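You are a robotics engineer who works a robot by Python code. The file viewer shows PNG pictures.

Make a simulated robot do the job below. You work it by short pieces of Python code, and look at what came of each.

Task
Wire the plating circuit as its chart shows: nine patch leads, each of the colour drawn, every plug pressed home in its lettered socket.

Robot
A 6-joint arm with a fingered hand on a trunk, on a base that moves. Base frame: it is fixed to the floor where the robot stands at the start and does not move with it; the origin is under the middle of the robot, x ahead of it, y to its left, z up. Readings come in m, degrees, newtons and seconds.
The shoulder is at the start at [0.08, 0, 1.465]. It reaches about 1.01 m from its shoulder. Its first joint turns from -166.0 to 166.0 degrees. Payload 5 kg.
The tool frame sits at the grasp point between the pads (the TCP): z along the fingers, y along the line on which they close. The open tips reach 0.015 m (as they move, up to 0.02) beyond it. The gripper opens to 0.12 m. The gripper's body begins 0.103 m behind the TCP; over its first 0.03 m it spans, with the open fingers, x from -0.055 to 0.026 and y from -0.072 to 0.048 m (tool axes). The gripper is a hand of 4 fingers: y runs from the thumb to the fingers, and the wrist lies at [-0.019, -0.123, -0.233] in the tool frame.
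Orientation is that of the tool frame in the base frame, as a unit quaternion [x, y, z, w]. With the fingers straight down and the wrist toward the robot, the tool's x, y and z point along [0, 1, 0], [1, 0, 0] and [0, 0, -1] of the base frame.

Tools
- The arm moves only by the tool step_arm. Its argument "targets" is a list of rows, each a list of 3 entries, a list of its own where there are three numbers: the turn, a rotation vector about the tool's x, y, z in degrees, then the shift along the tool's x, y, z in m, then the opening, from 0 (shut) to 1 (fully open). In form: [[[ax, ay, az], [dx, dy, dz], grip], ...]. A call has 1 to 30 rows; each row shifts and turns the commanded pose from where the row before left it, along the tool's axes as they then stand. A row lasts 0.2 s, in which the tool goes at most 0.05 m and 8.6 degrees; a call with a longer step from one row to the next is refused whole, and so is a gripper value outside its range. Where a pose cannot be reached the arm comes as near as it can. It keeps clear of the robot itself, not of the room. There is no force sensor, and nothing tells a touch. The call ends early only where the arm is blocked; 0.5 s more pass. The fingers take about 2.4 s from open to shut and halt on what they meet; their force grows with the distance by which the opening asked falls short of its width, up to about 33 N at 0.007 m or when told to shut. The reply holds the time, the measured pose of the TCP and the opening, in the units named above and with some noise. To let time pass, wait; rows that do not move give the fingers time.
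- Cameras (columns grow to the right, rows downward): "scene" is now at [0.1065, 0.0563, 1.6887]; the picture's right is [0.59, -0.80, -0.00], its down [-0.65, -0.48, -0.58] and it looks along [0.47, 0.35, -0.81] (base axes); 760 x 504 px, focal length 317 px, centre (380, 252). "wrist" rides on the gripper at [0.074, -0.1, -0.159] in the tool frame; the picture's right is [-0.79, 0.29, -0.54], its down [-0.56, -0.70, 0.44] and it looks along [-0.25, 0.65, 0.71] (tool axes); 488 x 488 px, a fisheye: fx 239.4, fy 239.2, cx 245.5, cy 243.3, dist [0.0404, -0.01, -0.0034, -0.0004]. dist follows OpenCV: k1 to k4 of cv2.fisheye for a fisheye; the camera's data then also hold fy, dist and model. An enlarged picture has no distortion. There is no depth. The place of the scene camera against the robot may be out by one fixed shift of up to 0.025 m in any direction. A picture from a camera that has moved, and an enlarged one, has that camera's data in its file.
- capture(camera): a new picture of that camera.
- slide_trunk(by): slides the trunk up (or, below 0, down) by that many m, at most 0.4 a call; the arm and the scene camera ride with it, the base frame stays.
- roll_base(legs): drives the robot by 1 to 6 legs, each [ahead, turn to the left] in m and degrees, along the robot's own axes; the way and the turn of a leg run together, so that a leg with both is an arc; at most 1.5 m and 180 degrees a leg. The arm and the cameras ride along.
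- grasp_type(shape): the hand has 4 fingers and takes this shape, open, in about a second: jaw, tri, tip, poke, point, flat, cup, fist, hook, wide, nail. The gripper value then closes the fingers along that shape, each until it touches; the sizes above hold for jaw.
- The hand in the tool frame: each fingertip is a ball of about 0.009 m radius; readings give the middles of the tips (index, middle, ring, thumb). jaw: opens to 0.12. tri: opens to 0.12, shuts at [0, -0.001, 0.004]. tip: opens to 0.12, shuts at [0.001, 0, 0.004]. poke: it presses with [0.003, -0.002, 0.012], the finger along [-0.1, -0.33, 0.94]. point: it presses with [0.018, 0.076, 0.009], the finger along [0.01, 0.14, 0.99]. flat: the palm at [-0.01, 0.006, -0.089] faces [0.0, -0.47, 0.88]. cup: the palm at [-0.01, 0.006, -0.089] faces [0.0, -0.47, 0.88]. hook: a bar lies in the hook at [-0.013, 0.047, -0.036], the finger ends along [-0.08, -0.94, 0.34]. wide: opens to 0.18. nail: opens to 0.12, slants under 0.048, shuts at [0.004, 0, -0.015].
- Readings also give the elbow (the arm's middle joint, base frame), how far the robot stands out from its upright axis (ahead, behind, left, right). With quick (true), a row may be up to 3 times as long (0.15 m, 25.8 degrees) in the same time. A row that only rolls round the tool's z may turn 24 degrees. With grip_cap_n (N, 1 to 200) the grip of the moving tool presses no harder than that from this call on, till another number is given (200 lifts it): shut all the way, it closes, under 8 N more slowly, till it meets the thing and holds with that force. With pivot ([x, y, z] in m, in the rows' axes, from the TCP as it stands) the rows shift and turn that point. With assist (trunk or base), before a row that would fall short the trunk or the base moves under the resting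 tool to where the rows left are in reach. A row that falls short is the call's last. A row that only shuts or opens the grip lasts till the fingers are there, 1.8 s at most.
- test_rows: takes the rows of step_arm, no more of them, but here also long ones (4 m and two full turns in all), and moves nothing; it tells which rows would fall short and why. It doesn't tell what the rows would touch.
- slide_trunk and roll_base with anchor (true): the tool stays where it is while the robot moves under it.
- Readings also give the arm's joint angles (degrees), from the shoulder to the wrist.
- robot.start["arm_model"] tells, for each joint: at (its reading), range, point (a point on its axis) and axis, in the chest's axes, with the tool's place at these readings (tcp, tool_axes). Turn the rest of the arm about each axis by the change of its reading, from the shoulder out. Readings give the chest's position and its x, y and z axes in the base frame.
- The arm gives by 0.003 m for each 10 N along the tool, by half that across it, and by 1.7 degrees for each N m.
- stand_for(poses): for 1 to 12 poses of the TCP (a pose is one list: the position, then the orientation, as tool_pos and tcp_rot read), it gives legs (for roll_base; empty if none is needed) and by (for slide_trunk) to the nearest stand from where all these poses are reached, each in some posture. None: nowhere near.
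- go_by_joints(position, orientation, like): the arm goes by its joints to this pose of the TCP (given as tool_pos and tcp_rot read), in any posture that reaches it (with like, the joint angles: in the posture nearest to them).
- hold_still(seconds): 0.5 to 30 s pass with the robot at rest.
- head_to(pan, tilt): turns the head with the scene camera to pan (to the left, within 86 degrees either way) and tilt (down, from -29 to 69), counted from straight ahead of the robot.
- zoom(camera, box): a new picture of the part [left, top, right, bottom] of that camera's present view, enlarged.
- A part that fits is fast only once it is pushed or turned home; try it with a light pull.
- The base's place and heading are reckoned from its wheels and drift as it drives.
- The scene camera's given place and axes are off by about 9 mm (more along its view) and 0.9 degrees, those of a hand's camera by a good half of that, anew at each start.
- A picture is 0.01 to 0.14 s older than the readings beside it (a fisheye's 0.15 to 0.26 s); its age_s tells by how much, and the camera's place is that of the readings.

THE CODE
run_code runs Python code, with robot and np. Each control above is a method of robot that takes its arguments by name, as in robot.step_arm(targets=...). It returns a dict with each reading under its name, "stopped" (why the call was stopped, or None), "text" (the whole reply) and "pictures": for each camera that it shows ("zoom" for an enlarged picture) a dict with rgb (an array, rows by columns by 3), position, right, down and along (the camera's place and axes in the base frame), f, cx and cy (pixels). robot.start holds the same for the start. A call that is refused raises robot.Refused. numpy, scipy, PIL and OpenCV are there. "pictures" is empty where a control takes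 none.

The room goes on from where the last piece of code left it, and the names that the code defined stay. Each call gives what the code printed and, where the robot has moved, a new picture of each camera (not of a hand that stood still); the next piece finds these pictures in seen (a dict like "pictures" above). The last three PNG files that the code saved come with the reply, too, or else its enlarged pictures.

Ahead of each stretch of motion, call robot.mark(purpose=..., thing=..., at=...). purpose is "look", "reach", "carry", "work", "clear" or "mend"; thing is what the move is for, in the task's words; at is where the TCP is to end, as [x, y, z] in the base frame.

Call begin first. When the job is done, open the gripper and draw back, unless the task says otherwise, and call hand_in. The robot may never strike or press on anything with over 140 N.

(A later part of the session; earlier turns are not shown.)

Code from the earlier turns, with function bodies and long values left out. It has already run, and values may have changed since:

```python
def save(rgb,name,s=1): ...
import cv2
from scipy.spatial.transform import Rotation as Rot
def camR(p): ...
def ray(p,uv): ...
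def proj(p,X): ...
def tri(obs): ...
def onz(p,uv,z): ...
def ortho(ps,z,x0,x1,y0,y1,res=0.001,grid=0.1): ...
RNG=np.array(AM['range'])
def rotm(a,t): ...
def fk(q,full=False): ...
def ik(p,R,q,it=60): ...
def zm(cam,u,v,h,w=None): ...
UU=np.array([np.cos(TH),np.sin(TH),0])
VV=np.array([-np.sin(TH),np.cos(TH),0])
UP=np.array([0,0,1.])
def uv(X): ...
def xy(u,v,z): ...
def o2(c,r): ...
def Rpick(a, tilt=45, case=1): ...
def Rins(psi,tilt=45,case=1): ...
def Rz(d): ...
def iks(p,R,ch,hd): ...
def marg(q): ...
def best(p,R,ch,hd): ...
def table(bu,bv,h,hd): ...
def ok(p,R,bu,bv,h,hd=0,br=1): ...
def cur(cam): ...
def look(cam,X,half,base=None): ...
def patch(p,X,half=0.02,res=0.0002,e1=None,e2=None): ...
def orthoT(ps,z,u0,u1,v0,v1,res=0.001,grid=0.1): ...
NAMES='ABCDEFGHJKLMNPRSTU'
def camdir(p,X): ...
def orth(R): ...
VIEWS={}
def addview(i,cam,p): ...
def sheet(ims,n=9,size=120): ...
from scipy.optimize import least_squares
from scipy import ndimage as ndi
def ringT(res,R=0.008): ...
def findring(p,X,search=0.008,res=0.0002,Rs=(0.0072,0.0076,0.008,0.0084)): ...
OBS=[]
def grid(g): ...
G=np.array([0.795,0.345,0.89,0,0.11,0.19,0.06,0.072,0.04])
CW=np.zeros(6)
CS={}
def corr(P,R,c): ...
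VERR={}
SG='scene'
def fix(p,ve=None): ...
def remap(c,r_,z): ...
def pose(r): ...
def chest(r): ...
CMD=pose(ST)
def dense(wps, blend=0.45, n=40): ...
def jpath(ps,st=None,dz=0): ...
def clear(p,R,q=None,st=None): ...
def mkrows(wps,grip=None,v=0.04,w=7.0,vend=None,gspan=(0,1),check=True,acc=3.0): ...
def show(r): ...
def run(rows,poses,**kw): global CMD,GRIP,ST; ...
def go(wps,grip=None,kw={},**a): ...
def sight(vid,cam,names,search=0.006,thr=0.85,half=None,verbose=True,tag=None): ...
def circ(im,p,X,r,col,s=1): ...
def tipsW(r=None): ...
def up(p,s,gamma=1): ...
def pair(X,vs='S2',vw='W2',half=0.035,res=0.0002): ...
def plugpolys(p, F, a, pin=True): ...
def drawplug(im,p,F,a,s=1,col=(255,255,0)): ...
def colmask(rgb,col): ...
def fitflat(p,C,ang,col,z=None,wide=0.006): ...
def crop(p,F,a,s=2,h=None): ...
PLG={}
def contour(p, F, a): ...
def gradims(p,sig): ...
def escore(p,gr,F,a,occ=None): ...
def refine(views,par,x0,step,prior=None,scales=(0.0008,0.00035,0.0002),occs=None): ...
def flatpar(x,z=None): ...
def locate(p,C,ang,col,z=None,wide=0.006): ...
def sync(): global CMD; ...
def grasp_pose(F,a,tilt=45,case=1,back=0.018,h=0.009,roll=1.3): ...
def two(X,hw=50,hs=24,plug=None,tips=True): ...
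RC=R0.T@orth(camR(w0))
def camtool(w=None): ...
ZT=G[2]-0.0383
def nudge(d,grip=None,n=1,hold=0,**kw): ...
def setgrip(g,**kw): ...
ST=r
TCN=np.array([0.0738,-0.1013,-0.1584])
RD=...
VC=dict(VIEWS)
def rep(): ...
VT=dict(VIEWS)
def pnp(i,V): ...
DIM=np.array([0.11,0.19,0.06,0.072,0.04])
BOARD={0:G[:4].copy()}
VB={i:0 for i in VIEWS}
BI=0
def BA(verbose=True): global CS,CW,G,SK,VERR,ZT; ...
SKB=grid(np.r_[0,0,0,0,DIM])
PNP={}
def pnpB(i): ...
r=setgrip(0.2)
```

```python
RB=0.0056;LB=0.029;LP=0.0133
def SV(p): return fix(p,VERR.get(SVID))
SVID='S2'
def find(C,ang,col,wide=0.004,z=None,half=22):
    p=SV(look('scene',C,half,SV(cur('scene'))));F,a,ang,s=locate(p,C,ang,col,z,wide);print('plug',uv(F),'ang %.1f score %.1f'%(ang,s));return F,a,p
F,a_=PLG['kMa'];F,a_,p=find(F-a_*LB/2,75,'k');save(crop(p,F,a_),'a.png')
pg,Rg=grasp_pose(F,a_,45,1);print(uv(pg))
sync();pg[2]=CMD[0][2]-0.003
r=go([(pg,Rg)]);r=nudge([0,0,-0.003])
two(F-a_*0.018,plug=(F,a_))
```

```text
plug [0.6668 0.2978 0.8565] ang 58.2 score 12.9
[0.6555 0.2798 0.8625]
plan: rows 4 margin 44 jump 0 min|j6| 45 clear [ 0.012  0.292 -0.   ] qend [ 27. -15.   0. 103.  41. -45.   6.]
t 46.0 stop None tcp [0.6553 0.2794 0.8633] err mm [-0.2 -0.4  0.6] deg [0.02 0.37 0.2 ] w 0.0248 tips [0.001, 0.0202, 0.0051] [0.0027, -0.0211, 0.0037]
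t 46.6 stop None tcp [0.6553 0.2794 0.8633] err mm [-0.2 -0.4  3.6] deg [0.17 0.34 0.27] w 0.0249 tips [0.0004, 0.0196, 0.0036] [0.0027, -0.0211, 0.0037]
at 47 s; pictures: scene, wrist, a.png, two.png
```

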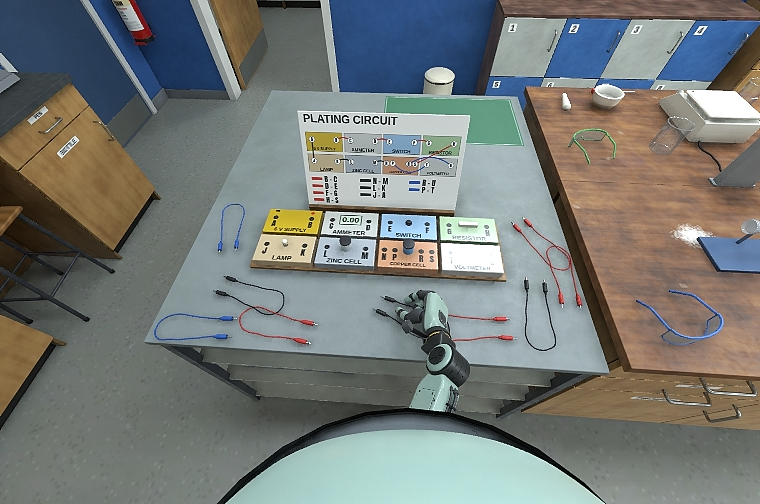

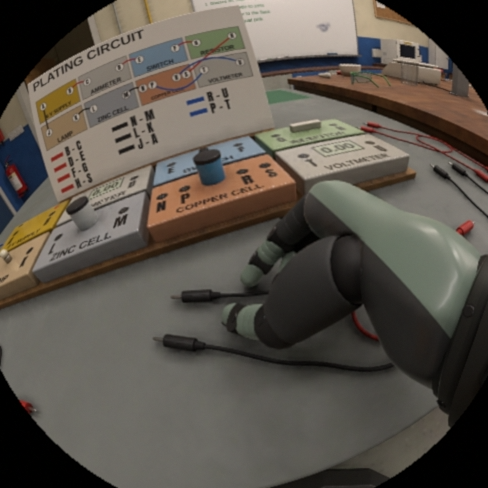

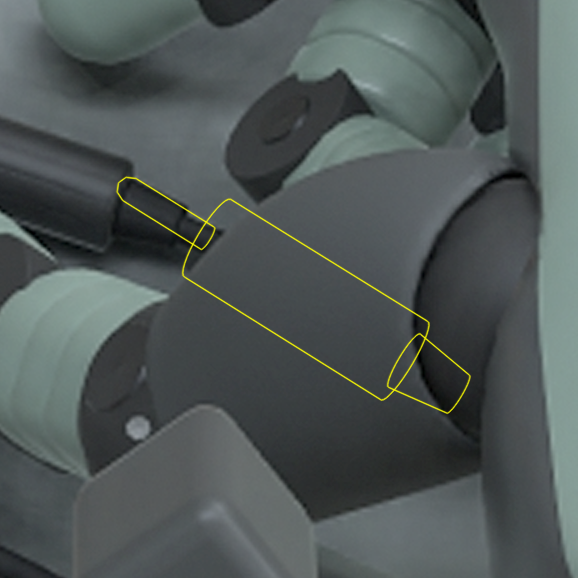

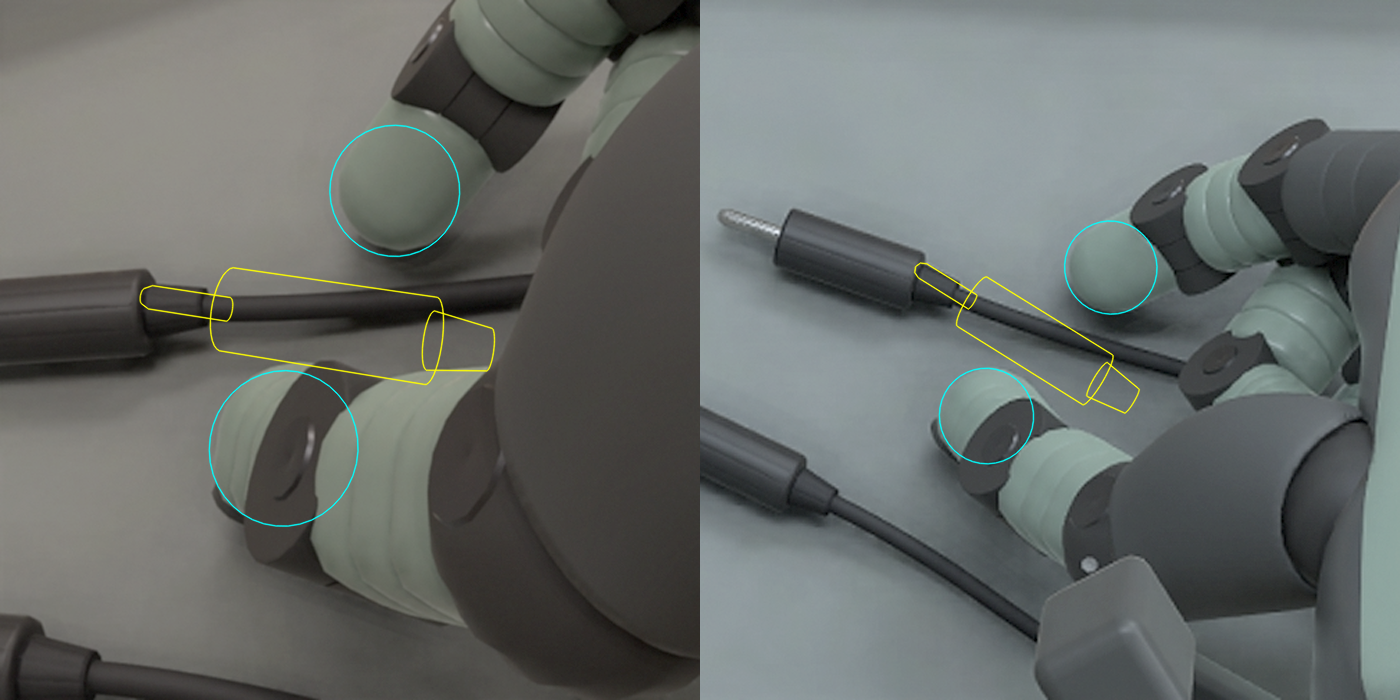

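```python
def locate(p,C,ang,col,z=None,wide=0.004,da=12):
    z=ZT+RB if z is None else z;c=uv(C)*1000;M=cv2.GaussianBlur(colmask(p['rgb'],col),(0,0),1)
    F,a=flatpar([c[0],c[1],ang],z);gr=gradims(p,max(0.8,0.0008*p['f']/((F-p['position'])@p['along'])))
    def fill(F,a):
        n=np.cross(a,UP);P=np.array([F+a*s+n*t for s in np.linspace(-LB+.003,-.003,5) for t in (-.003,0,.003)]);m=proj(p,P)
        return ndi.map_coordinates(M,[m[:,1]-.5,m[:,0]-.5],order=1).mean()
    g=np.arange(-wide,wide+1e-9,0.001 if wide<=0.004 else 0.002)*1000;cand=[]
    for i in g:
        for j in g:
            for k in np.arange(-da,da+1,4):
                x=[c[0]+i,c[1]+j,ang+k];F,a=flatpar(x,z);fl=fill(F,a)
                if fl>0.5:cand.append((escore(p,gr,F,a)+10*fl,x))
    cand.sort(key=lambda t:-t[0]);bst=None
    for s,x in cand[:4]:
        x,s=refine([p],lambda y:flatpar(y,z),x,[1,1,2])
        if bst is None or s>bst[1]:bst=(x,s)
    x,s=bst;F,a=flatpar(x,z);return F,a,x[2],s
sight('W5','wrist',NAMES,0.004,verbose=False);BA();rep()
F,a_=PLG['kMa'];F,a_,p=find(F-a_*LB/2-0.002*UU,74,'k',0.006)
w=fix(look('wrist',F-a_*.012,45),VERR['W5'])
save(sheet([crop(p,F,a_),crop(w,F,a_)],2,500),'a.png')
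```

```text
rms 0.61 G [ 0.8237  0.3677  0.8904 -0.4554] sdz 0.0021 CW [ 0.0002 -0.0011 -0.0043  0.0018 -0.0043 -0.0061] sd [0.0009 0.0011 0.0036 0.0012 0.0024 0.0025] CS [-0.007  -0.0028  0.0107  0.0011 -0.0126  0.0024]
{'W1': [-0.09, 0.02, 0.15, -0.03, -0.04, 0.03], 'W2': [0.28, -0.97, -0.56, -0.12, -0.31, -0.13], 'W3': [0.23, 0.28, 0.62, 0.13, 0.06, 0.02], 'W4': [-0.03, -0.09, 0.12, -0.01, 0.06, 0.1], 'W5': [-0.39, 0.58, -0.41, 0.05, 0.1, -0.07]}
plug [0.6774 0.3358 0.8575] ang 72.1 score 22.7
at 47 s; pictures: a.png
```

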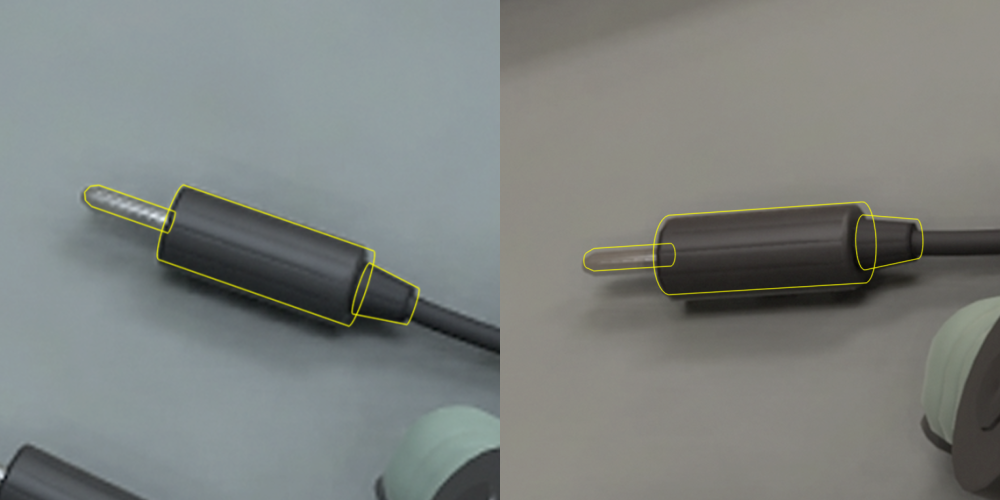

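```python
LB=0.0282;LP=0.014
pg,Rg=grasp_pose(F,a_,45,1,back=0.017);pg[2]=0.8633-0.0012
robot.mark(purpose='mend',thing='black lead, first plug',at=pg.tolist())
r=go([(CMD[0]+UP*0.010,CMD[1]),(pg+UP*0.008,Rg),(pg,Rg)],v=0.02,check=False)
r=setgrip(0,grip_cap_n=6)
two(F-a_*0.017,plug=(F,a_))
```

```text
plan: rows 6 margin 43 jump 0 min|j6| 44 clear [ 0.008  0.291 -0.004] qend [ 25.  -9.   0.  98.  48. -54.  -5.]
t 48.3 stop None tcp [0.6705 0.3142 0.8641] err mm [-0.6 -2.3  2. ] deg [ 0.15  0.01 -0.19] w 0.0228 tips [0.0012, 0.0218, 0.0044] [0.0024, -0.022, 0.0045]
t 50.0 stop None tcp [0.6708 0.3153 0.8634] err mm [-0.3 -1.1  1.3] deg [ 0.08  0.09 -0.22] w 0.0045 tips [0.0034, 0.0077, 0.0053] [0.003, -0.015, 0.0046]
at 50 s; pictures: scene, wrist, two.png
```

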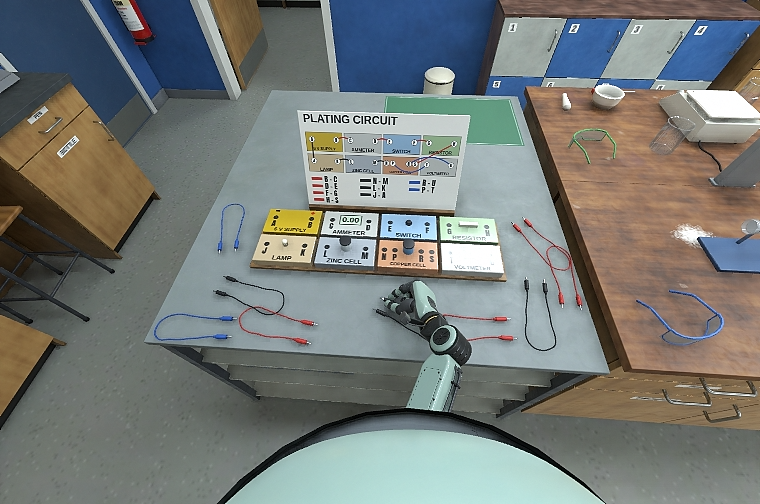

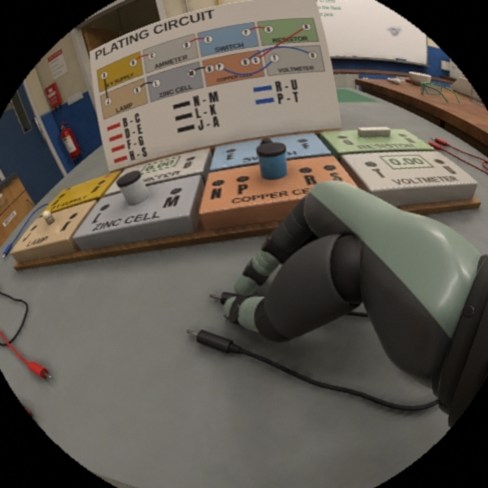

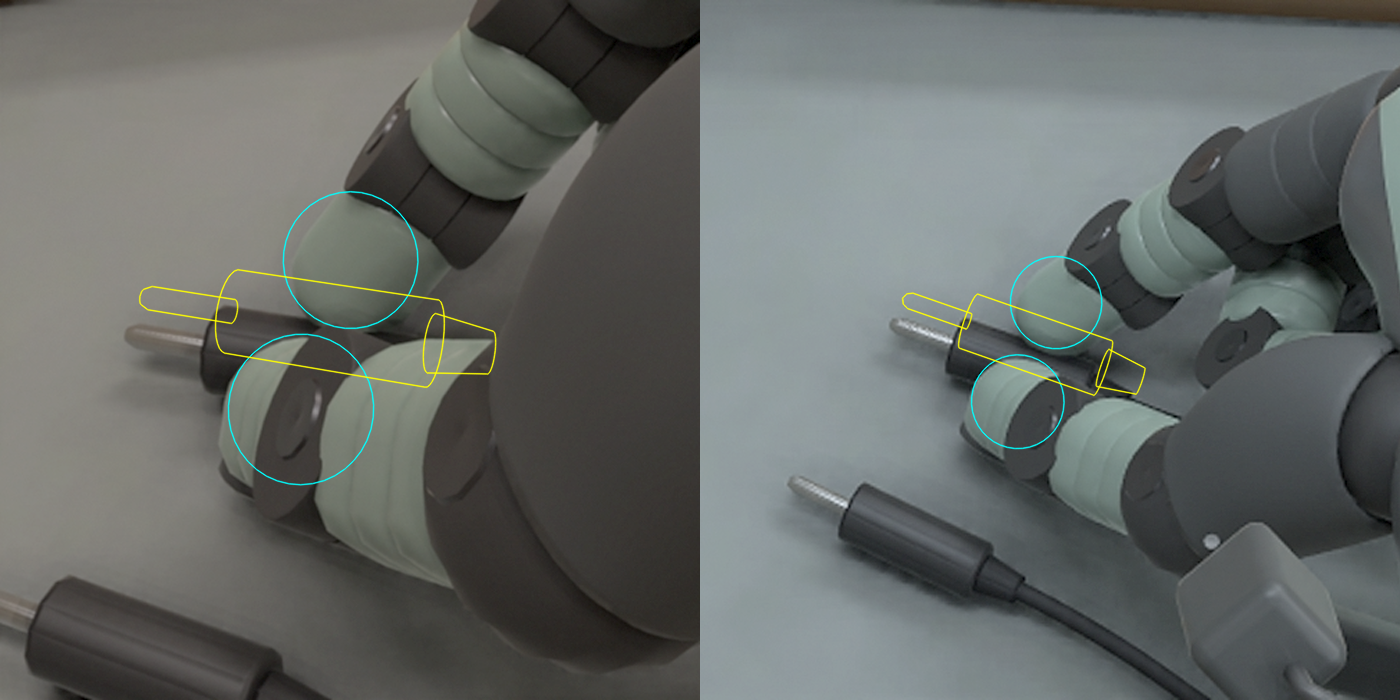

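```python
robot.mark(purpose='carry',thing='black lead, first plug',at=(CMD[0]+UP*0.03).tolist())
r=nudge([0,0,0.03],n=4,hold=1)
two(tipsW()[[0,3]].mean(0))
```

```text
t 51.5 stop None tcp [0.6705 0.3161 0.8902] err mm [-0.6 -0.3 -1.9] deg [-0.04 -0.1  -0.17] w 0.0001 tips [0.0024, 0.0042, 0.0044] [-0.0002, -0.0103, 0.0043]
at 52 s; pictures: scene, wrist, two.png
```

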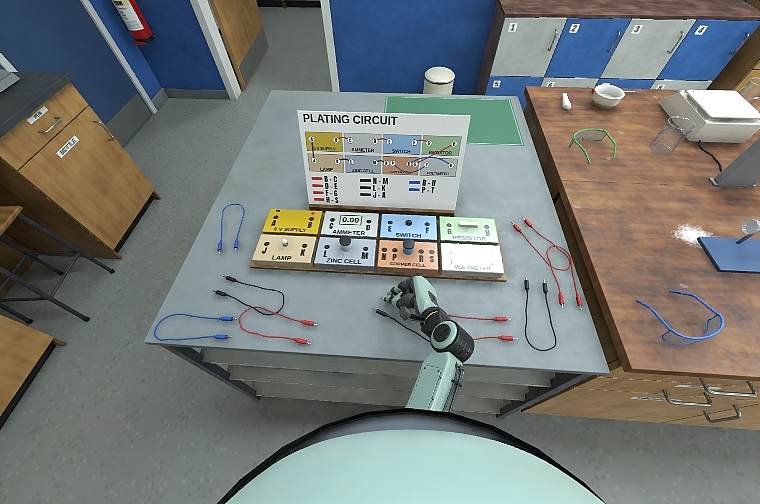

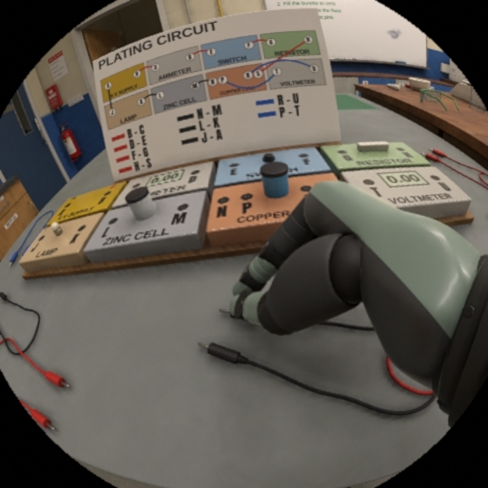

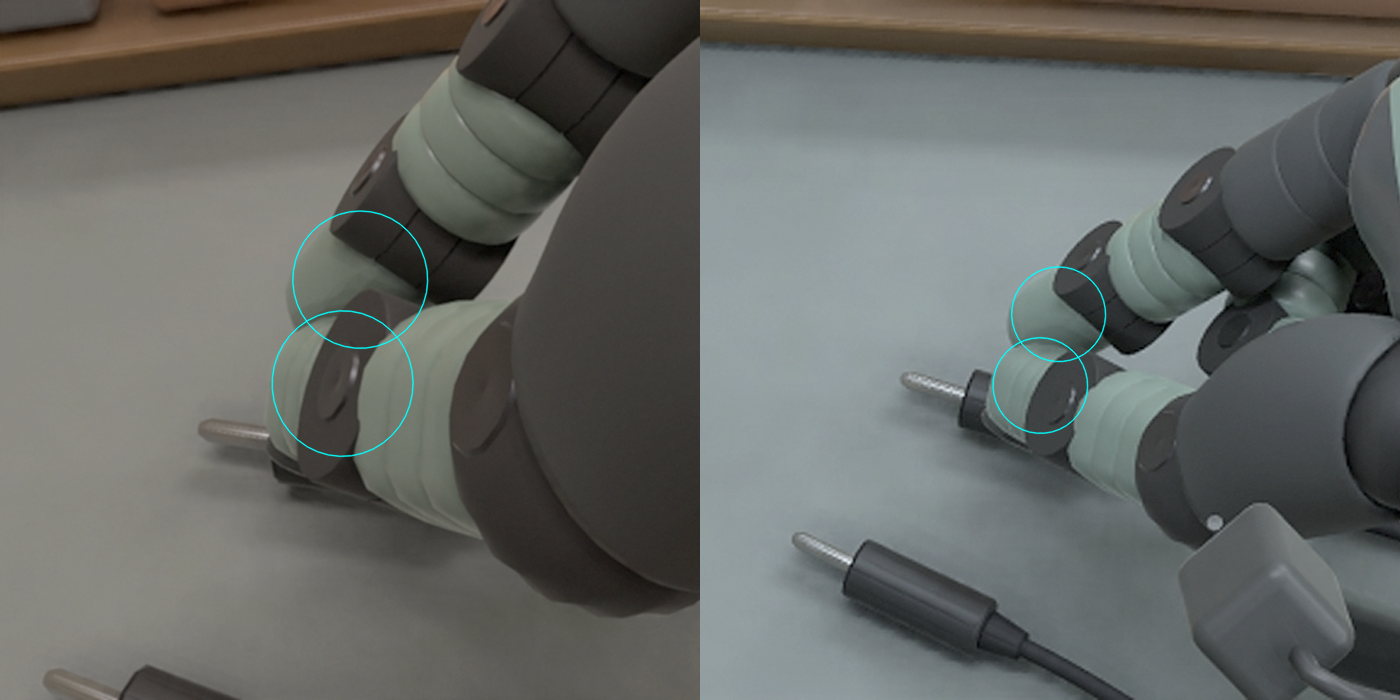

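```python
robot.mark(purpose='mend',thing='black lead, first plug',at=CMD[0].tolist())
ST=robot.grasp_type(shape='nail');GRIP=1.0;show(ST);print(ST['fingertips'])
r=setgrip(0.2,grip_cap_n=200);print(r['fingertips'])
two(tipsW()[[0,3]].mean(0),60,28)
```

```text
t 53.0 stop None tcp [0.6705 0.316  0.8901] err mm [-0.6 -0.4 -2. ] deg [-0.04 -0.1  -0.17] w 0.1134 tips [-0.0006, 0.0608, 0.0049] [0.0002, -0.0665, 0.0025]
[[-0.0006, 0.0608, 0.0049], [-0.0117, -0.0033, -0.0561], [-0.0336, -0.0102, -0.0661], [0.0002, -0.0665, 0.0025]]
t 55.5 stop None tcp [0.6705 0.316  0.8901] err mm [-0.6 -0.4 -2. ] deg [-0.04 -0.1  -0.17] w 0.0251 tips [0.0041, 0.0204, -0.0152] [0.0031, -0.0219, -0.0176]
[[0.0041, 0.0204, -0.0152], [-0.0117, -0.0033, -0.0561], [-0.0328, -0.008, -0.0656], [0.0031, -0.0219, -0.0176]]
at 56 s; pictures: scene, wrist, two.png
```

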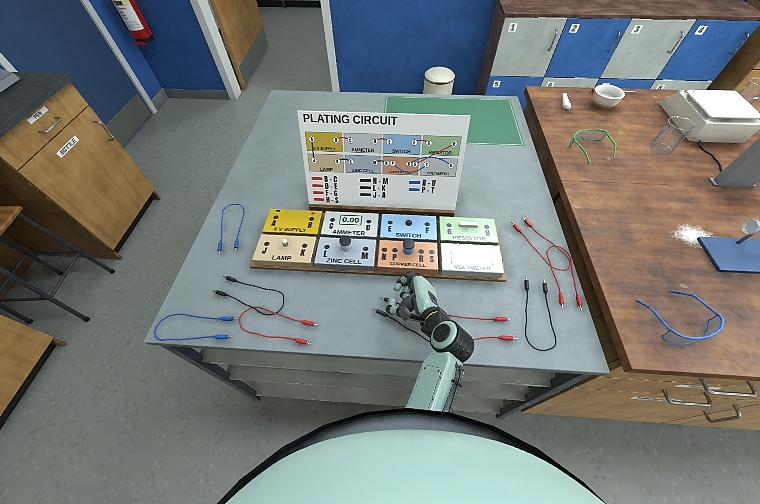

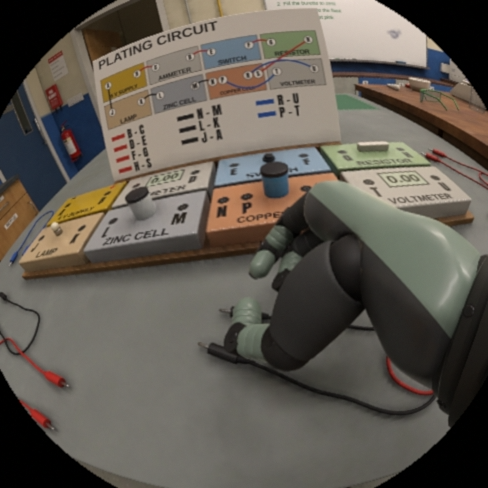

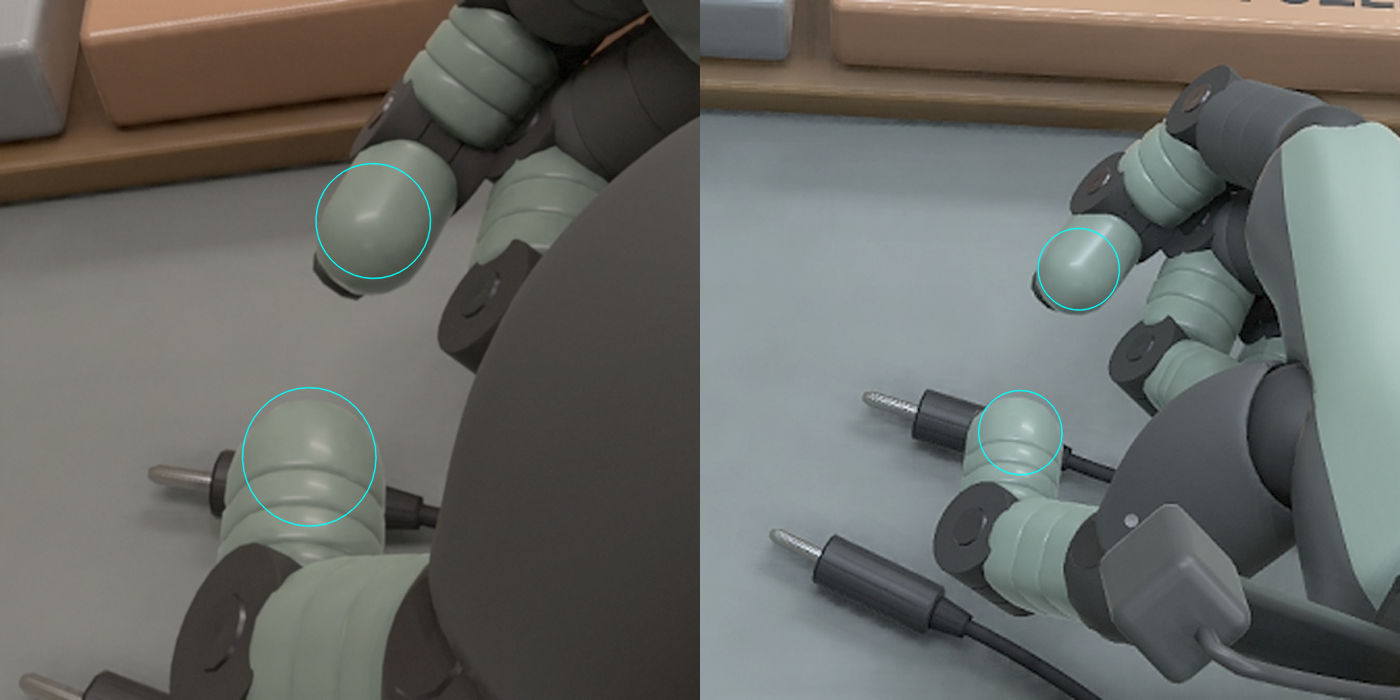

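```python
def toolcam(p,w=None):
    # picture data expressed in the tool frame
    w=w or cur('wrist');Rt=orth(camR(w))@RC.T;pt=w['position']-Rt@TCN
    q=dict(p);q['position']=Rt.T@(p['position']-pt)
    for k in('right','down','along'):q[k]=Rt.T@p[k]
    return q
X=tipsW()[[0,3]].mean(0)
hw=toolcam(fix(look('wrist',X,60,fix(cur('wrist')))));hs=toolcam(SV(look('scene',X+0.01*UU-0.02*VV,26,SV(cur('scene')))))
ex,ey,ez=np.eye(3)
ims=[]
for p,x in ((hw,0.0035),(hs,0.0035),(hw,-0.003),(hs,-0.003)):
    im=patch(p,np.array([x,0,-0.03]),0.065,0.0002,ey,ez);im=(255*(im/255.)**.6).astype(np.uint8)
    for k in range(25,651,50):
        for j in range(25,651,50):cv2.drawMarker(im,(k,j),(255,255,0),cv2.MARKER_CROSS,5,1)
        cv2.putText(im,'%d'%((k-325)/5),(k-8,10),0,.35,(255,255,0));cv2.putText(im,'%d'%((k-325)/5-30),(0,k+4),0,.35,(255,255,0))
    ims.append(im)
save(np.hstack(ims[:2]),'a.png');print(hw['position'],hs['position'])
save(up(look('wrist',tipsW()[0],20),1.5,.6),'b.png')
```

```text
[ 0.0753 -0.1033 -0.1621] [ 0.4679 -0.3752 -0.6592]
at 56 s; pictures: a.png, b.png
```

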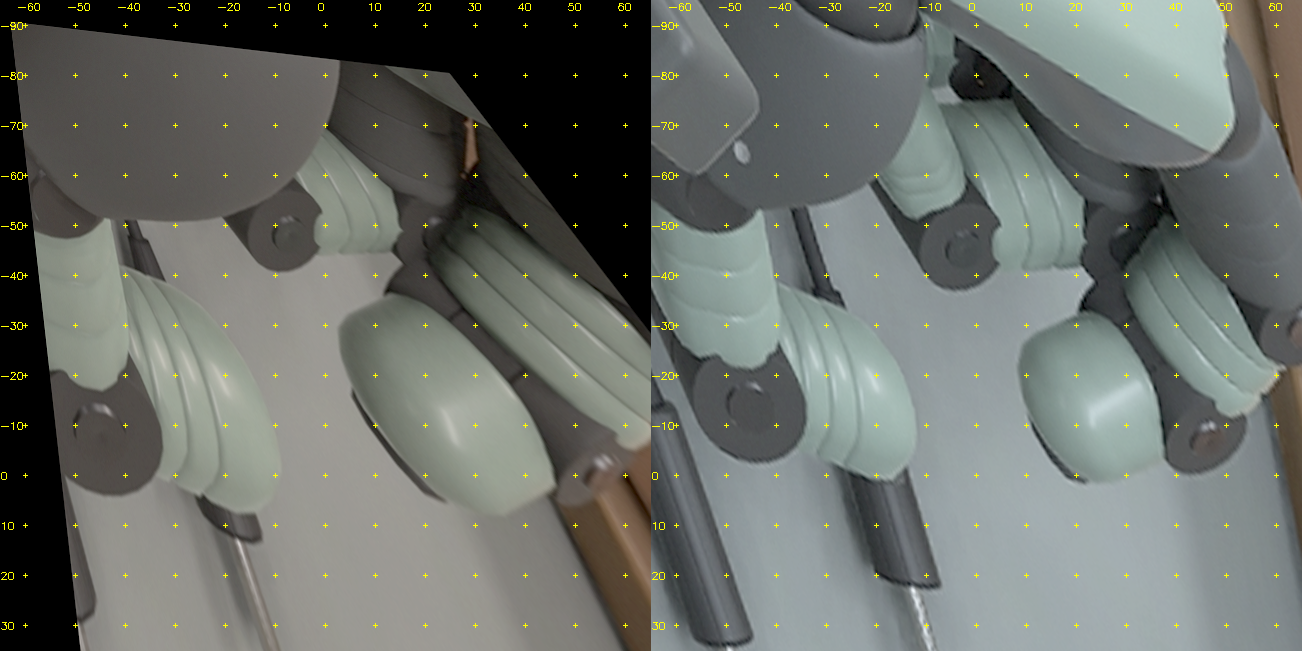

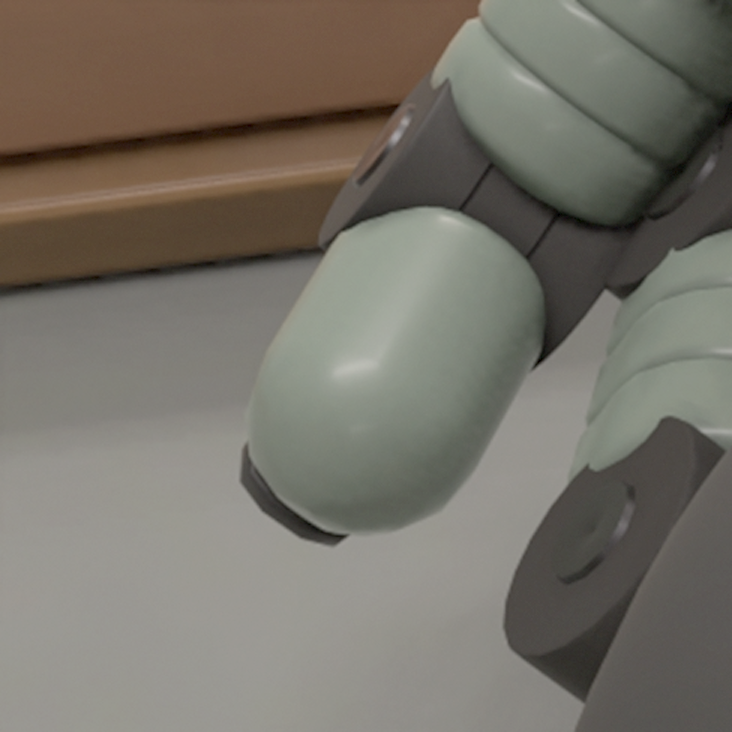

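```python
sight('W6','wrist',NAMES,0.004,verbose=False);BA();rep()
C0=F-a_*LB/2-0.006*UU+0.004*VV
F,a_,p=find(C0,72,'k',0.005)
w=fix(look('wrist',F-a_*.012,45),VERR['W6'])
save(sheet([crop(p,F,a_),crop(w,F,a_)],2,500),'a.png')
```

```text
rms 0.59 G [ 0.8246  0.3675  0.8897 -0.4498] sdz 0.0017 CW [ 0.0002 -0.0013 -0.0032  0.0018 -0.0043 -0.0063] sd [0.0009 0.001  0.003  0.0011 0.0024 0.0024] CS [-0.0068 -0.0032  0.0118  0.0011 -0.0127  0.0023]
{'W1': [-0.08, 0.04, 0.18, -0.03, -0.04, 0.03], 'W2': [0.41, -0.91, -0.54, -0.12, -0.31, -0.13], 'W3': [0.34, 0.37, 0.65, 0.13, 0.06, 0.03], 'W4': [0.08, 0.01, 0.15, -0.02, 0.06, 0.11], 'W5': [-0.4, 0.68, -0.37, 0.05, 0.09, -0.06], 'W6': [-0.33, -0.32, -0.11, 0.01, 0.0, -0.03]}
plug [0.6742 0.3365 0.8568] ang 74.1 score 18.5
at 56 s; pictures: a.png
```

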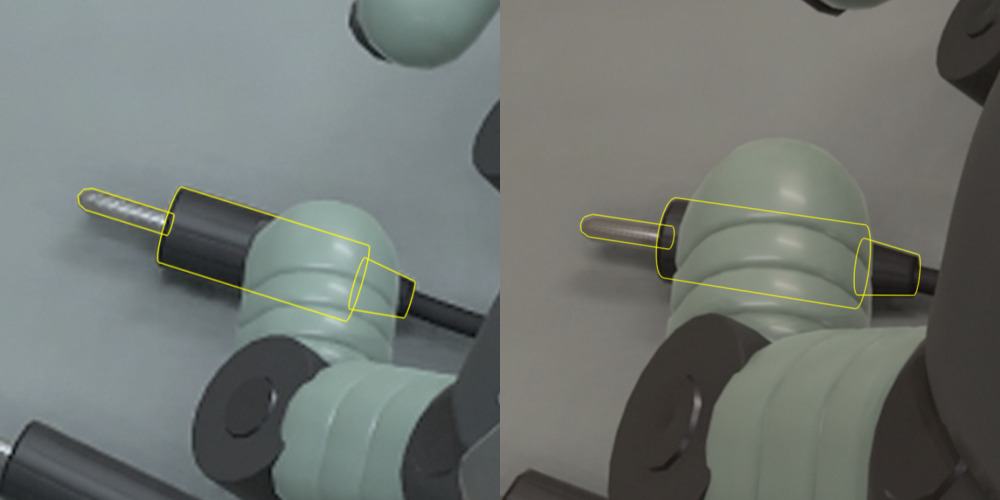

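```python
PINCH=np.array([0.0036,-0.0005,-0.0162])
HS=np.array([[0.004,0.016,-0.0152,.009],[0.003,-0.016,-0.0172,.009],[0.004,0.036,-0.019,.010],[0.006,0.050,-0.04,.012],[0.008,0.040,-0.085,.014],[0.003,-0.046,-0.025,.012],[0.003,-0.052,-0.06,.017],[0.005,-0.045,-0.09,.022],
 [-0.012,-0.003,-0.056,.009],[-0.012,0.003,-0.0365,.011],[-0.014,0.028,-0.04,.012],[-0.033,-0.008,-0.066,.009],[-0.033,-0.001,-0.0465,.011],[-0.036,0.024,-0.048,.012],[-0.044,0.03,-0.09,.016],[-0.038,-0.03,-0.125,.022],[0.005,0.02,-0.11,.022],[0,-0.045,-0.125,.028],
 [-0.019,-0.06,-0.15,.042],[0.077,-0.108,-0.167,.022],[0.04,-0.09,-0.17,.02],[-0.019,-0.09,-0.19,.048],[-0.019,-0.123,-0.233,.06]])
Fb,ab=PLG['kMb'];Fb,ab,p=find(Fb-ab*LB/2,64,'k',0.003);save(crop(p,Fb,ab),'a.png')
assert np.linalg.norm(Fb-PLG['kMb'][0])<0.004
def grasp_pose(F,a,tilt=30,case=1,back=0.018,h=0.010,roll=2.5,side=0):
    R=Rpick(a,tilt,case)@rotm(np.array([1.,0,0]),np.radians(-roll))
    X=F-a*back+side*R[:,1];X[2]=ZT+h
    return X-R@PINCH,R
sync();pg,Rg=grasp_pose(Fb,ab,30,1,side=-0.002)
robot.mark(purpose='reach',thing='black lead, first plug',at=pg.tolist())
r=go([(pg+UP*0.03,Rg),(pg+UP*0.006,Rg)],0.145,v=0.025,gspan=(0,.3))
print(np.array([uv(t) for t in tipsW()]),ZT)
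two(Fb-ab*0.018+0.01*UU,65,26,plug=(Fb,ab))
```

```text
plug [0.637  0.3558 0.8568] ang 65.7 score 23.6
plan: rows 7 margin 33 jump 1 min|j6| 45 clear [0.01  0.278 0.007] qend [  9. -18.   0. 110.  13. -45.  25.]
t 56.7 stop None tcp [0.6426 0.3348 0.8808] err mm [11.7 -9.5 29.4] deg [ 1.52  4.7  -1.27] w 0.0172 tips [0.0034, 0.0177, -0.0152] [0.0027, -0.0195, -0.0172]
time: 56.7
tool_pos: [0.5589, 0.4611, 0.8808]
tcp_rot: [0.737, 0.606, 0.239, -0.178]
grip_width: 0.0172
shape: nail
fingertips: [[0.0034, 0.0177, -0.0152], [-0.0117, -0.0033, -0.0561], [-0.0328, -0.008, -0.0656], [0.0027, -0.0195, -0.0172]]
joint angles: [14.9, -16.4, 0.0, 112.0, 24.2, -50.5, 15.7]
elbow: [0.0612, 0.3393, 1.0641]
out of reach, approached as far as the arm can: row 4 (row 4: the arm would meet the robot's body; short by 0.006 m and 2.0 degrees)
joints allow a turn about the tool's z of: [100.0, -140.0]
trunk travel left (down, up): [-0.744, 0.096]
robot x, y, heading: [0.0647, 0.315, 15.2]
stands out: [0.573, 0.296, 0.338, 0.338]
chest position: [0.0634, 0.3191, 1.4651]
chest axes: [[0.9652, 0.2616, 0.0001], [-0.2616, 0.9652, -0.0001], [-0.0001, 0.0, 1.0]]
head pan, tilt: [0.1, 54.9]
Traceback (most recent call last):
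  File "code36", line 14, in <module>
    r=go([(pg+UP*0.03,Rg),(pg+UP*0.006,Rg)],0.145,v=0.025,gspan=(0,.3))
  File "code16", line 71, in go
    return run(*mkrows(wps,grip,**a),**kw)
  File "code16", line 68, in run
    show(r);print(r['text']);CMD=pose(r);raise Exception('stopped')
                                         ^^^^^^^^^^^^^^^^^^^^^^^^^^
Exception: stopped
at 57 s; pictures: scene, wrist, a.png
```

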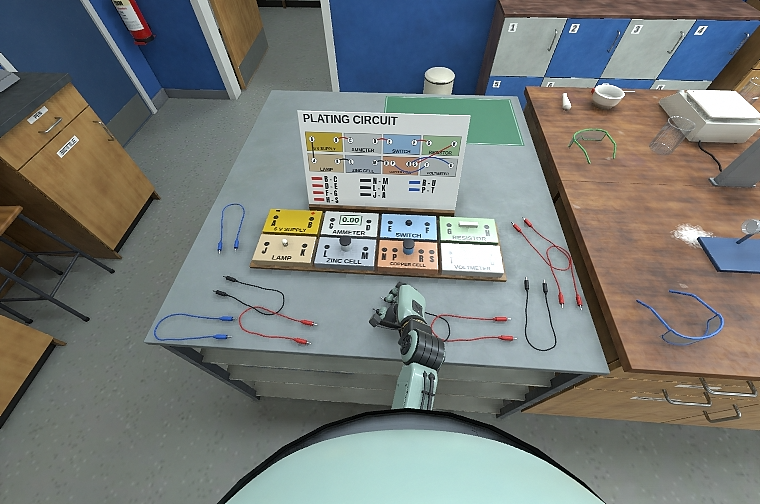

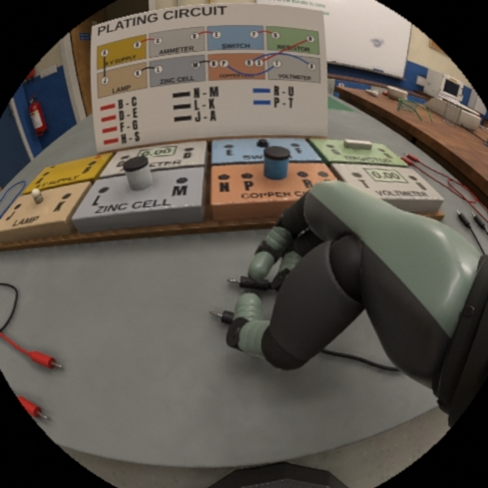

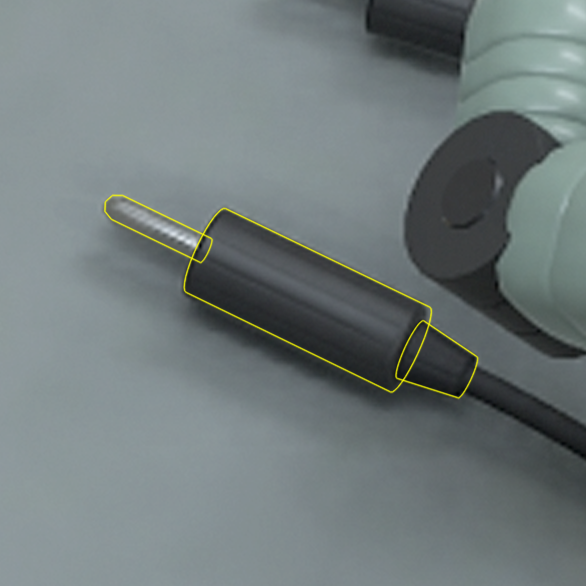

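```python
RNG[1,0]=-14.5
def run(rows,poses,**kw):
    global CMD,GRIP,ST
    for i in range(0,len(rows),30):
        if any(np.abs(r_[0]).max()+np.abs(r_[1]).max()>0 for r_ in rows[i:i+30]):
            t=robot.test_rows(targets=rows[i:i+30])['text']
            if not t.startswith('every row is in reach'):print(t);raise Exception('rows fall short')
        r=robot.step_arm(targets=rows[i:i+30],**kw);ST=r;j=min(i+30,len(rows))-1;CMD=poses[j];GRIP=rows[j][2]
        if r['stopped'] or np.linalg.norm(pose(r)[0]-CMD[0])>0.014:
            show(r);print(r['text']);CMD=pose(r);raise Exception('stopped')
    show(r);return r
for dz in (0.03,0.05,0.07):print(dz,jpath([(pg,Rg)],dz=dz)[0].round(0),[jpath([(SK['M']+0.02*UP,Rins(ps,60))],dz=dz)[0] for ps in (45,)])
ST=robot.slide_trunk(by=0.05,anchor=True);show(ST);sync();GRIP=0.145
r=go([(pg+UP*0.025,Rg),(pg+UP*0.006,Rg)],0.145,v=0.025)
print(np.array([uv(t) for t in tipsW()]),ZT)
sight('S3','scene',NAMES,0.004,verbose=False);SVID='S3';sight('W7','wrist',NAMES,0.004,verbose=False);BA();rep();print(VERR['S3'])
def two(X,hw=50,hs=24,plug=None,tips=True):
    ims=[]
    for cam,h in (('wrist',hw),('scene',hs)):
        f_=(lambda p:fix(p,VERR.get(WVID))) if cam=='wrist' else SV
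        p=f_(look(cam,X,h,f_(cur(cam))));s=700/p['rgb'].shape[0];im=up(p,s,.7)
        if tips:
            for t in tipsW()[[0,3]]:circ(im,p,t,0.009,(0,255,255),s)
        if plug is not None:drawplug(im,p,*plug,s)
        w=im.shape[1];ims.append(im[:,(w-700)//2:(w-700)//2+700])
    save(np.hstack(ims),'two.png')
WVID='W7';two(Fb-ab*0.018+0.01*UU,65,26,plug=(Fb,ab));WVID=None
```

```text
0.03 [  9. -18.   0. 104.  15. -39.  23.] [array([-17.4318,   6.2199,   0.    ,  81.5839, -46.067 , -31.9437, -19.1263])]
0.05 [  9. -17.   0. 100.  16. -36.  21.] [array([-17.4318,   6.7695,   0.    ,  77.4895, -50.5148, -29.5828, -13.9521])]
0.07 [  9. -16.   0.  96.  17. -33.  20.] [array([-17.4318,   7.5306,   0.    ,  73.0707, -55.917 , -27.3894,  -7.8082])]
t 58.1 stop None tcp [0.643 0.335 0.881] err mm [0.5 0.2 0.2] deg [ 0.04  0.13 -0.08] w 0.0173 tips [0.0034, 0.0177, -0.0152] [0.0017, -0.0191, -0.0162]
plan: rows 5 margin -3 jump 0 min|j6| 37 clear [0.01  0.307 0.007] qend [  8. -17.   0. 101.  15. -37.  22.]
Traceback (most recent call last):
  File "code37", line 15, in <module>
    r=go([(pg+UP*0.025,Rg),(pg+UP*0.006,Rg)],0.145,v=0.025)
  File "code16", line 71, in go
    return run(*mkrows(wps,grip,**a),**kw)
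                ~~~~~~^^^^^^^^^^^^^^
  File "code16", line 58, in mkrows
    if check and (min(mg)<1 or jump>25 or cl[0]<0.0 or cl[1]<0.005): raise Exception('bad plan')
                                                                     ^^^^^^^^^^^^^^^^^^^^^^^^^^^
Exception: bad plan
at 58 s; pictures: scene, wrist
```

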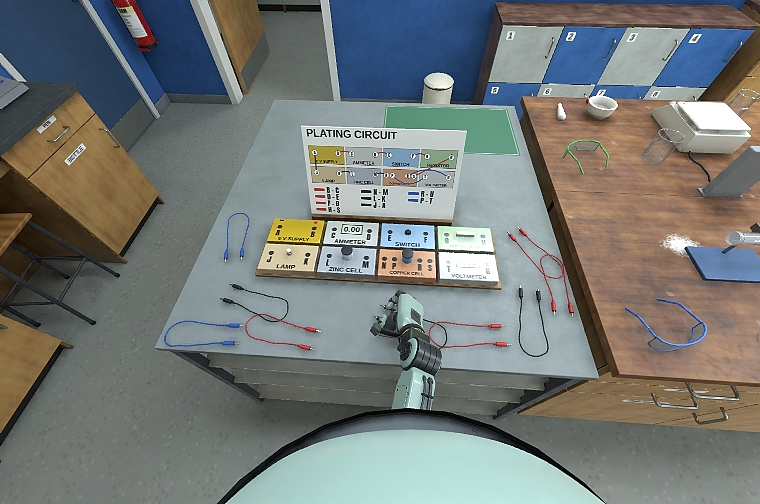

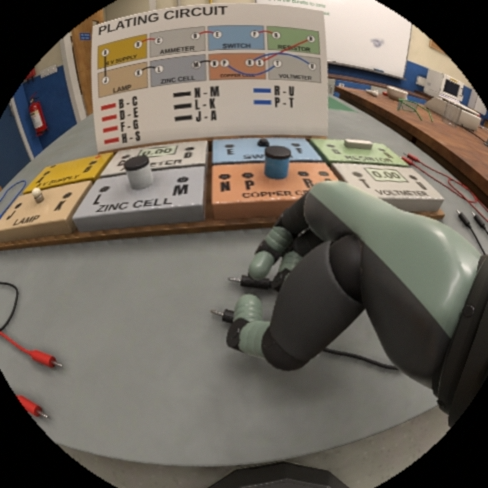

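```python
def trow(p,R):
    pc,Rc=CMD;return robot.test_rows(targets=[[np.degrees(Rot.from_matrix(Rc.T@R).as_rotvec()).tolist(),(Rc.T@(p-pc)).tolist(),GRIP]])['text']
print(trow(pg,Rg))
ch,hd=chest(ST);q0=np.array(ST['joint angles'])
for j1 in (-60,-45,-30,-15,0,15,30,45,60):
    lo=None
    for j2 in np.arange(-10,-40,-1.5):
        q=q0.copy();q[0]=j1;q[1]=j2;p,R=fk(q);t=trow(Rz(hd)@p+ch,Rz(hd)@R)
        if t.startswith('every'):lo=j2
        else:break
    print(j1,lo,end=' | ')
```

```text
would fall short: row 1 (row 1: the arm would meet the robot's body; short by 0.022 m and 3.0 degrees; the last pose is in reach with the trunk moved by -0.2 m; with assist the robot looks for a place from which the rows are in reach)
fingertips at the last pose, as now bent (base frame): [[0.562, 0.46, 0.862], [0.532, 0.433, 0.888], [0.523, 0.411, 0.886], [0.526, 0.467, 0.861]]
-60 None | -45 None | -30 None | -15 -13.0 | 0 -16.0 | 15 -16.0 | 30 -14.5 | 45 -10.0 | 60 None |
at 58 s; pictures: scene, wrist
```

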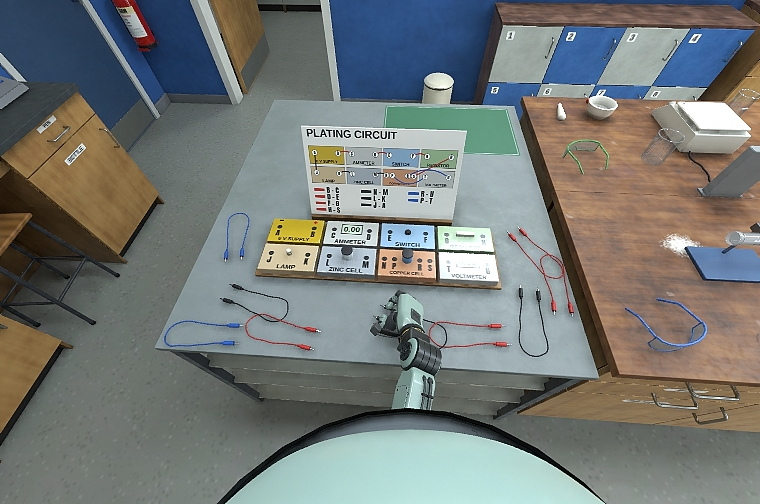

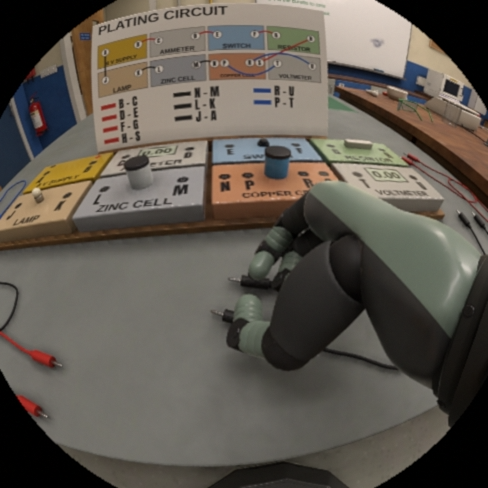

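```python
RNG[1,0]=-16.5
NV=[10]
def relocal(search=0.012,wrist=True):
    global BI,SVID,G,SK
    old=BOARD[BI].copy();BI+=1;BOARD[BI]=old.copy();NV[0]+=1;SVID='S%d'%NV[0]
    n=sight(SVID,'scene',FREE,search,verbose=False);VB[SVID]=BI;BA(False)
    m=0
    if wrist:
        m=sight('W%d'%NV[0],'wrist',FREE,0.004,verbose=False);VB['W%d'%NV[0]]=BI
        if m<4:OBS[:]=[o for o in OBS if o[0]!='W%d'%NV[0]]
    BA();print('seen',n,m,'board moved',BOARD[BI]-old)
    Ro,Rn=Rz(old[3]),Rz(BOARD[BI][3])
    return lambda X,vec=False:(Rn@Ro.T@X if vec else xy(*BOARD[BI][:3])+Rn@Ro.T@(X-xy(*old[:3])))
FREE=list(NAMES)
def two(X,hw=50,hs=24,plug=None,tips=True):
    ims=[]
    for cam,h in (('wrist',hw),('scene',hs)):
        f_=(lambda p:fix(p,VERR.get(WVID))) if cam=='wrist' else SV
        p=f_(look(cam,X,h,f_(cur(cam))));s=700/p['rgb'].shape[0];im=up(p,s,.7)
        if tips:
            for t in tipsW()[[0,3]]:circ(im,p,t,0.009,(0,255,255),s)
        if plug is not None:drawplug(im,p,*plug,s)
        w=im.shape[1];ims.append(im[:,(w-700)//2:(w-700)//2+700])
    save(np.hstack(ims),'two.png')
WVID=None
ST=robot.roll_base(legs=[[-0.035,0]],anchor=True);show(ST);print(ST['robot x, y, heading'],ST['joint angles']);sync()
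mv=relocal(0.008);rep()
Fb,ab=mv(Fb),mv(ab,True);pg,Rg=grasp_pose(Fb,ab,30,1,side=-0.002)
r=go([(pg+UP*0.025,Rg),(pg+UP*0.006,Rg)],0.145,v=0.025)
print(np.array([uv(t) for t in tipsW()]),ZT)
two(Fb-ab*0.018+0.01*UU,65,26,plug=(Fb,ab))
```

```text
t 59.3 stop None tcp [0.6423 0.3357 0.8814] err mm [-0.7  0.7  0.4] deg [-0.05  0.11 -0.09] w 0.0173 tips [0.0034, 0.0177, -0.0152] [0.0017, -0.0191, -0.0162]
[0.0293, 0.3106, 15.0] [13.3, -11.0, 0.0, 99.3, 25.9, -43.4, 13.3]
rms 0.55 G [ 0.8255  0.3683  0.8896 -0.39  ] sdz 0.0017 CW [ 0.0003 -0.0014 -0.003   0.0018 -0.0042 -0.0064] sd [0.0009 0.001  0.0029 0.001  0.0023 0.0023] CS [-0.0068 -0.0033  0.012   0.0012 -0.0128  0.0022]
seen 18 18 board moved [ 0.0009  0.0008 -0.0001  0.0598]
{'W1': [-0.09, 0.02, 0.15, -0.03, -0.05, 0.04], 'W2': [0.39, -0.92, -0.55, -0.12, -0.33, -0.12], 'W3': [0.32, 0.36, 0.63, 0.13, 0.05, 0.03], 'W4': [0.06, 0.0, 0.13, -0.02, 0.05, 0.11], 'W5': [-0.44, 0.68, -0.38, 0.05, 0.08, -0.06], 'W6': [-0.33, -0.32, -0.13, 0.01, -0.01, -0.03], 'W11': [0.1, 0.04, 0.09, -0.01, 0.08, -0.02]}
plan: rows 5 margin 4 jump 0 min|j6| 38 clear [0.01  0.308 0.007] qend [  8. -12.   0.  97.  14. -38.  24.]
t 60.6 stop None tcp [0.6341 0.3451 0.8535] err mm [2.3 0.2 2.2] deg [ 0.17  0.02 -0.13] w 0.0173 tips [0.0034, 0.0177, -0.0152] [0.0017, -0.0191, -0.0162]
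[[0.6476 0.3336 0.869 ]
 [0.6131 0.3141 0.895 ]
 [0.5994 0.2938 0.8936]
 [0.6135 0.3475 0.8677]] 0.8511329116318458
at 61 s; pictures: scene, wrist, two.png
```

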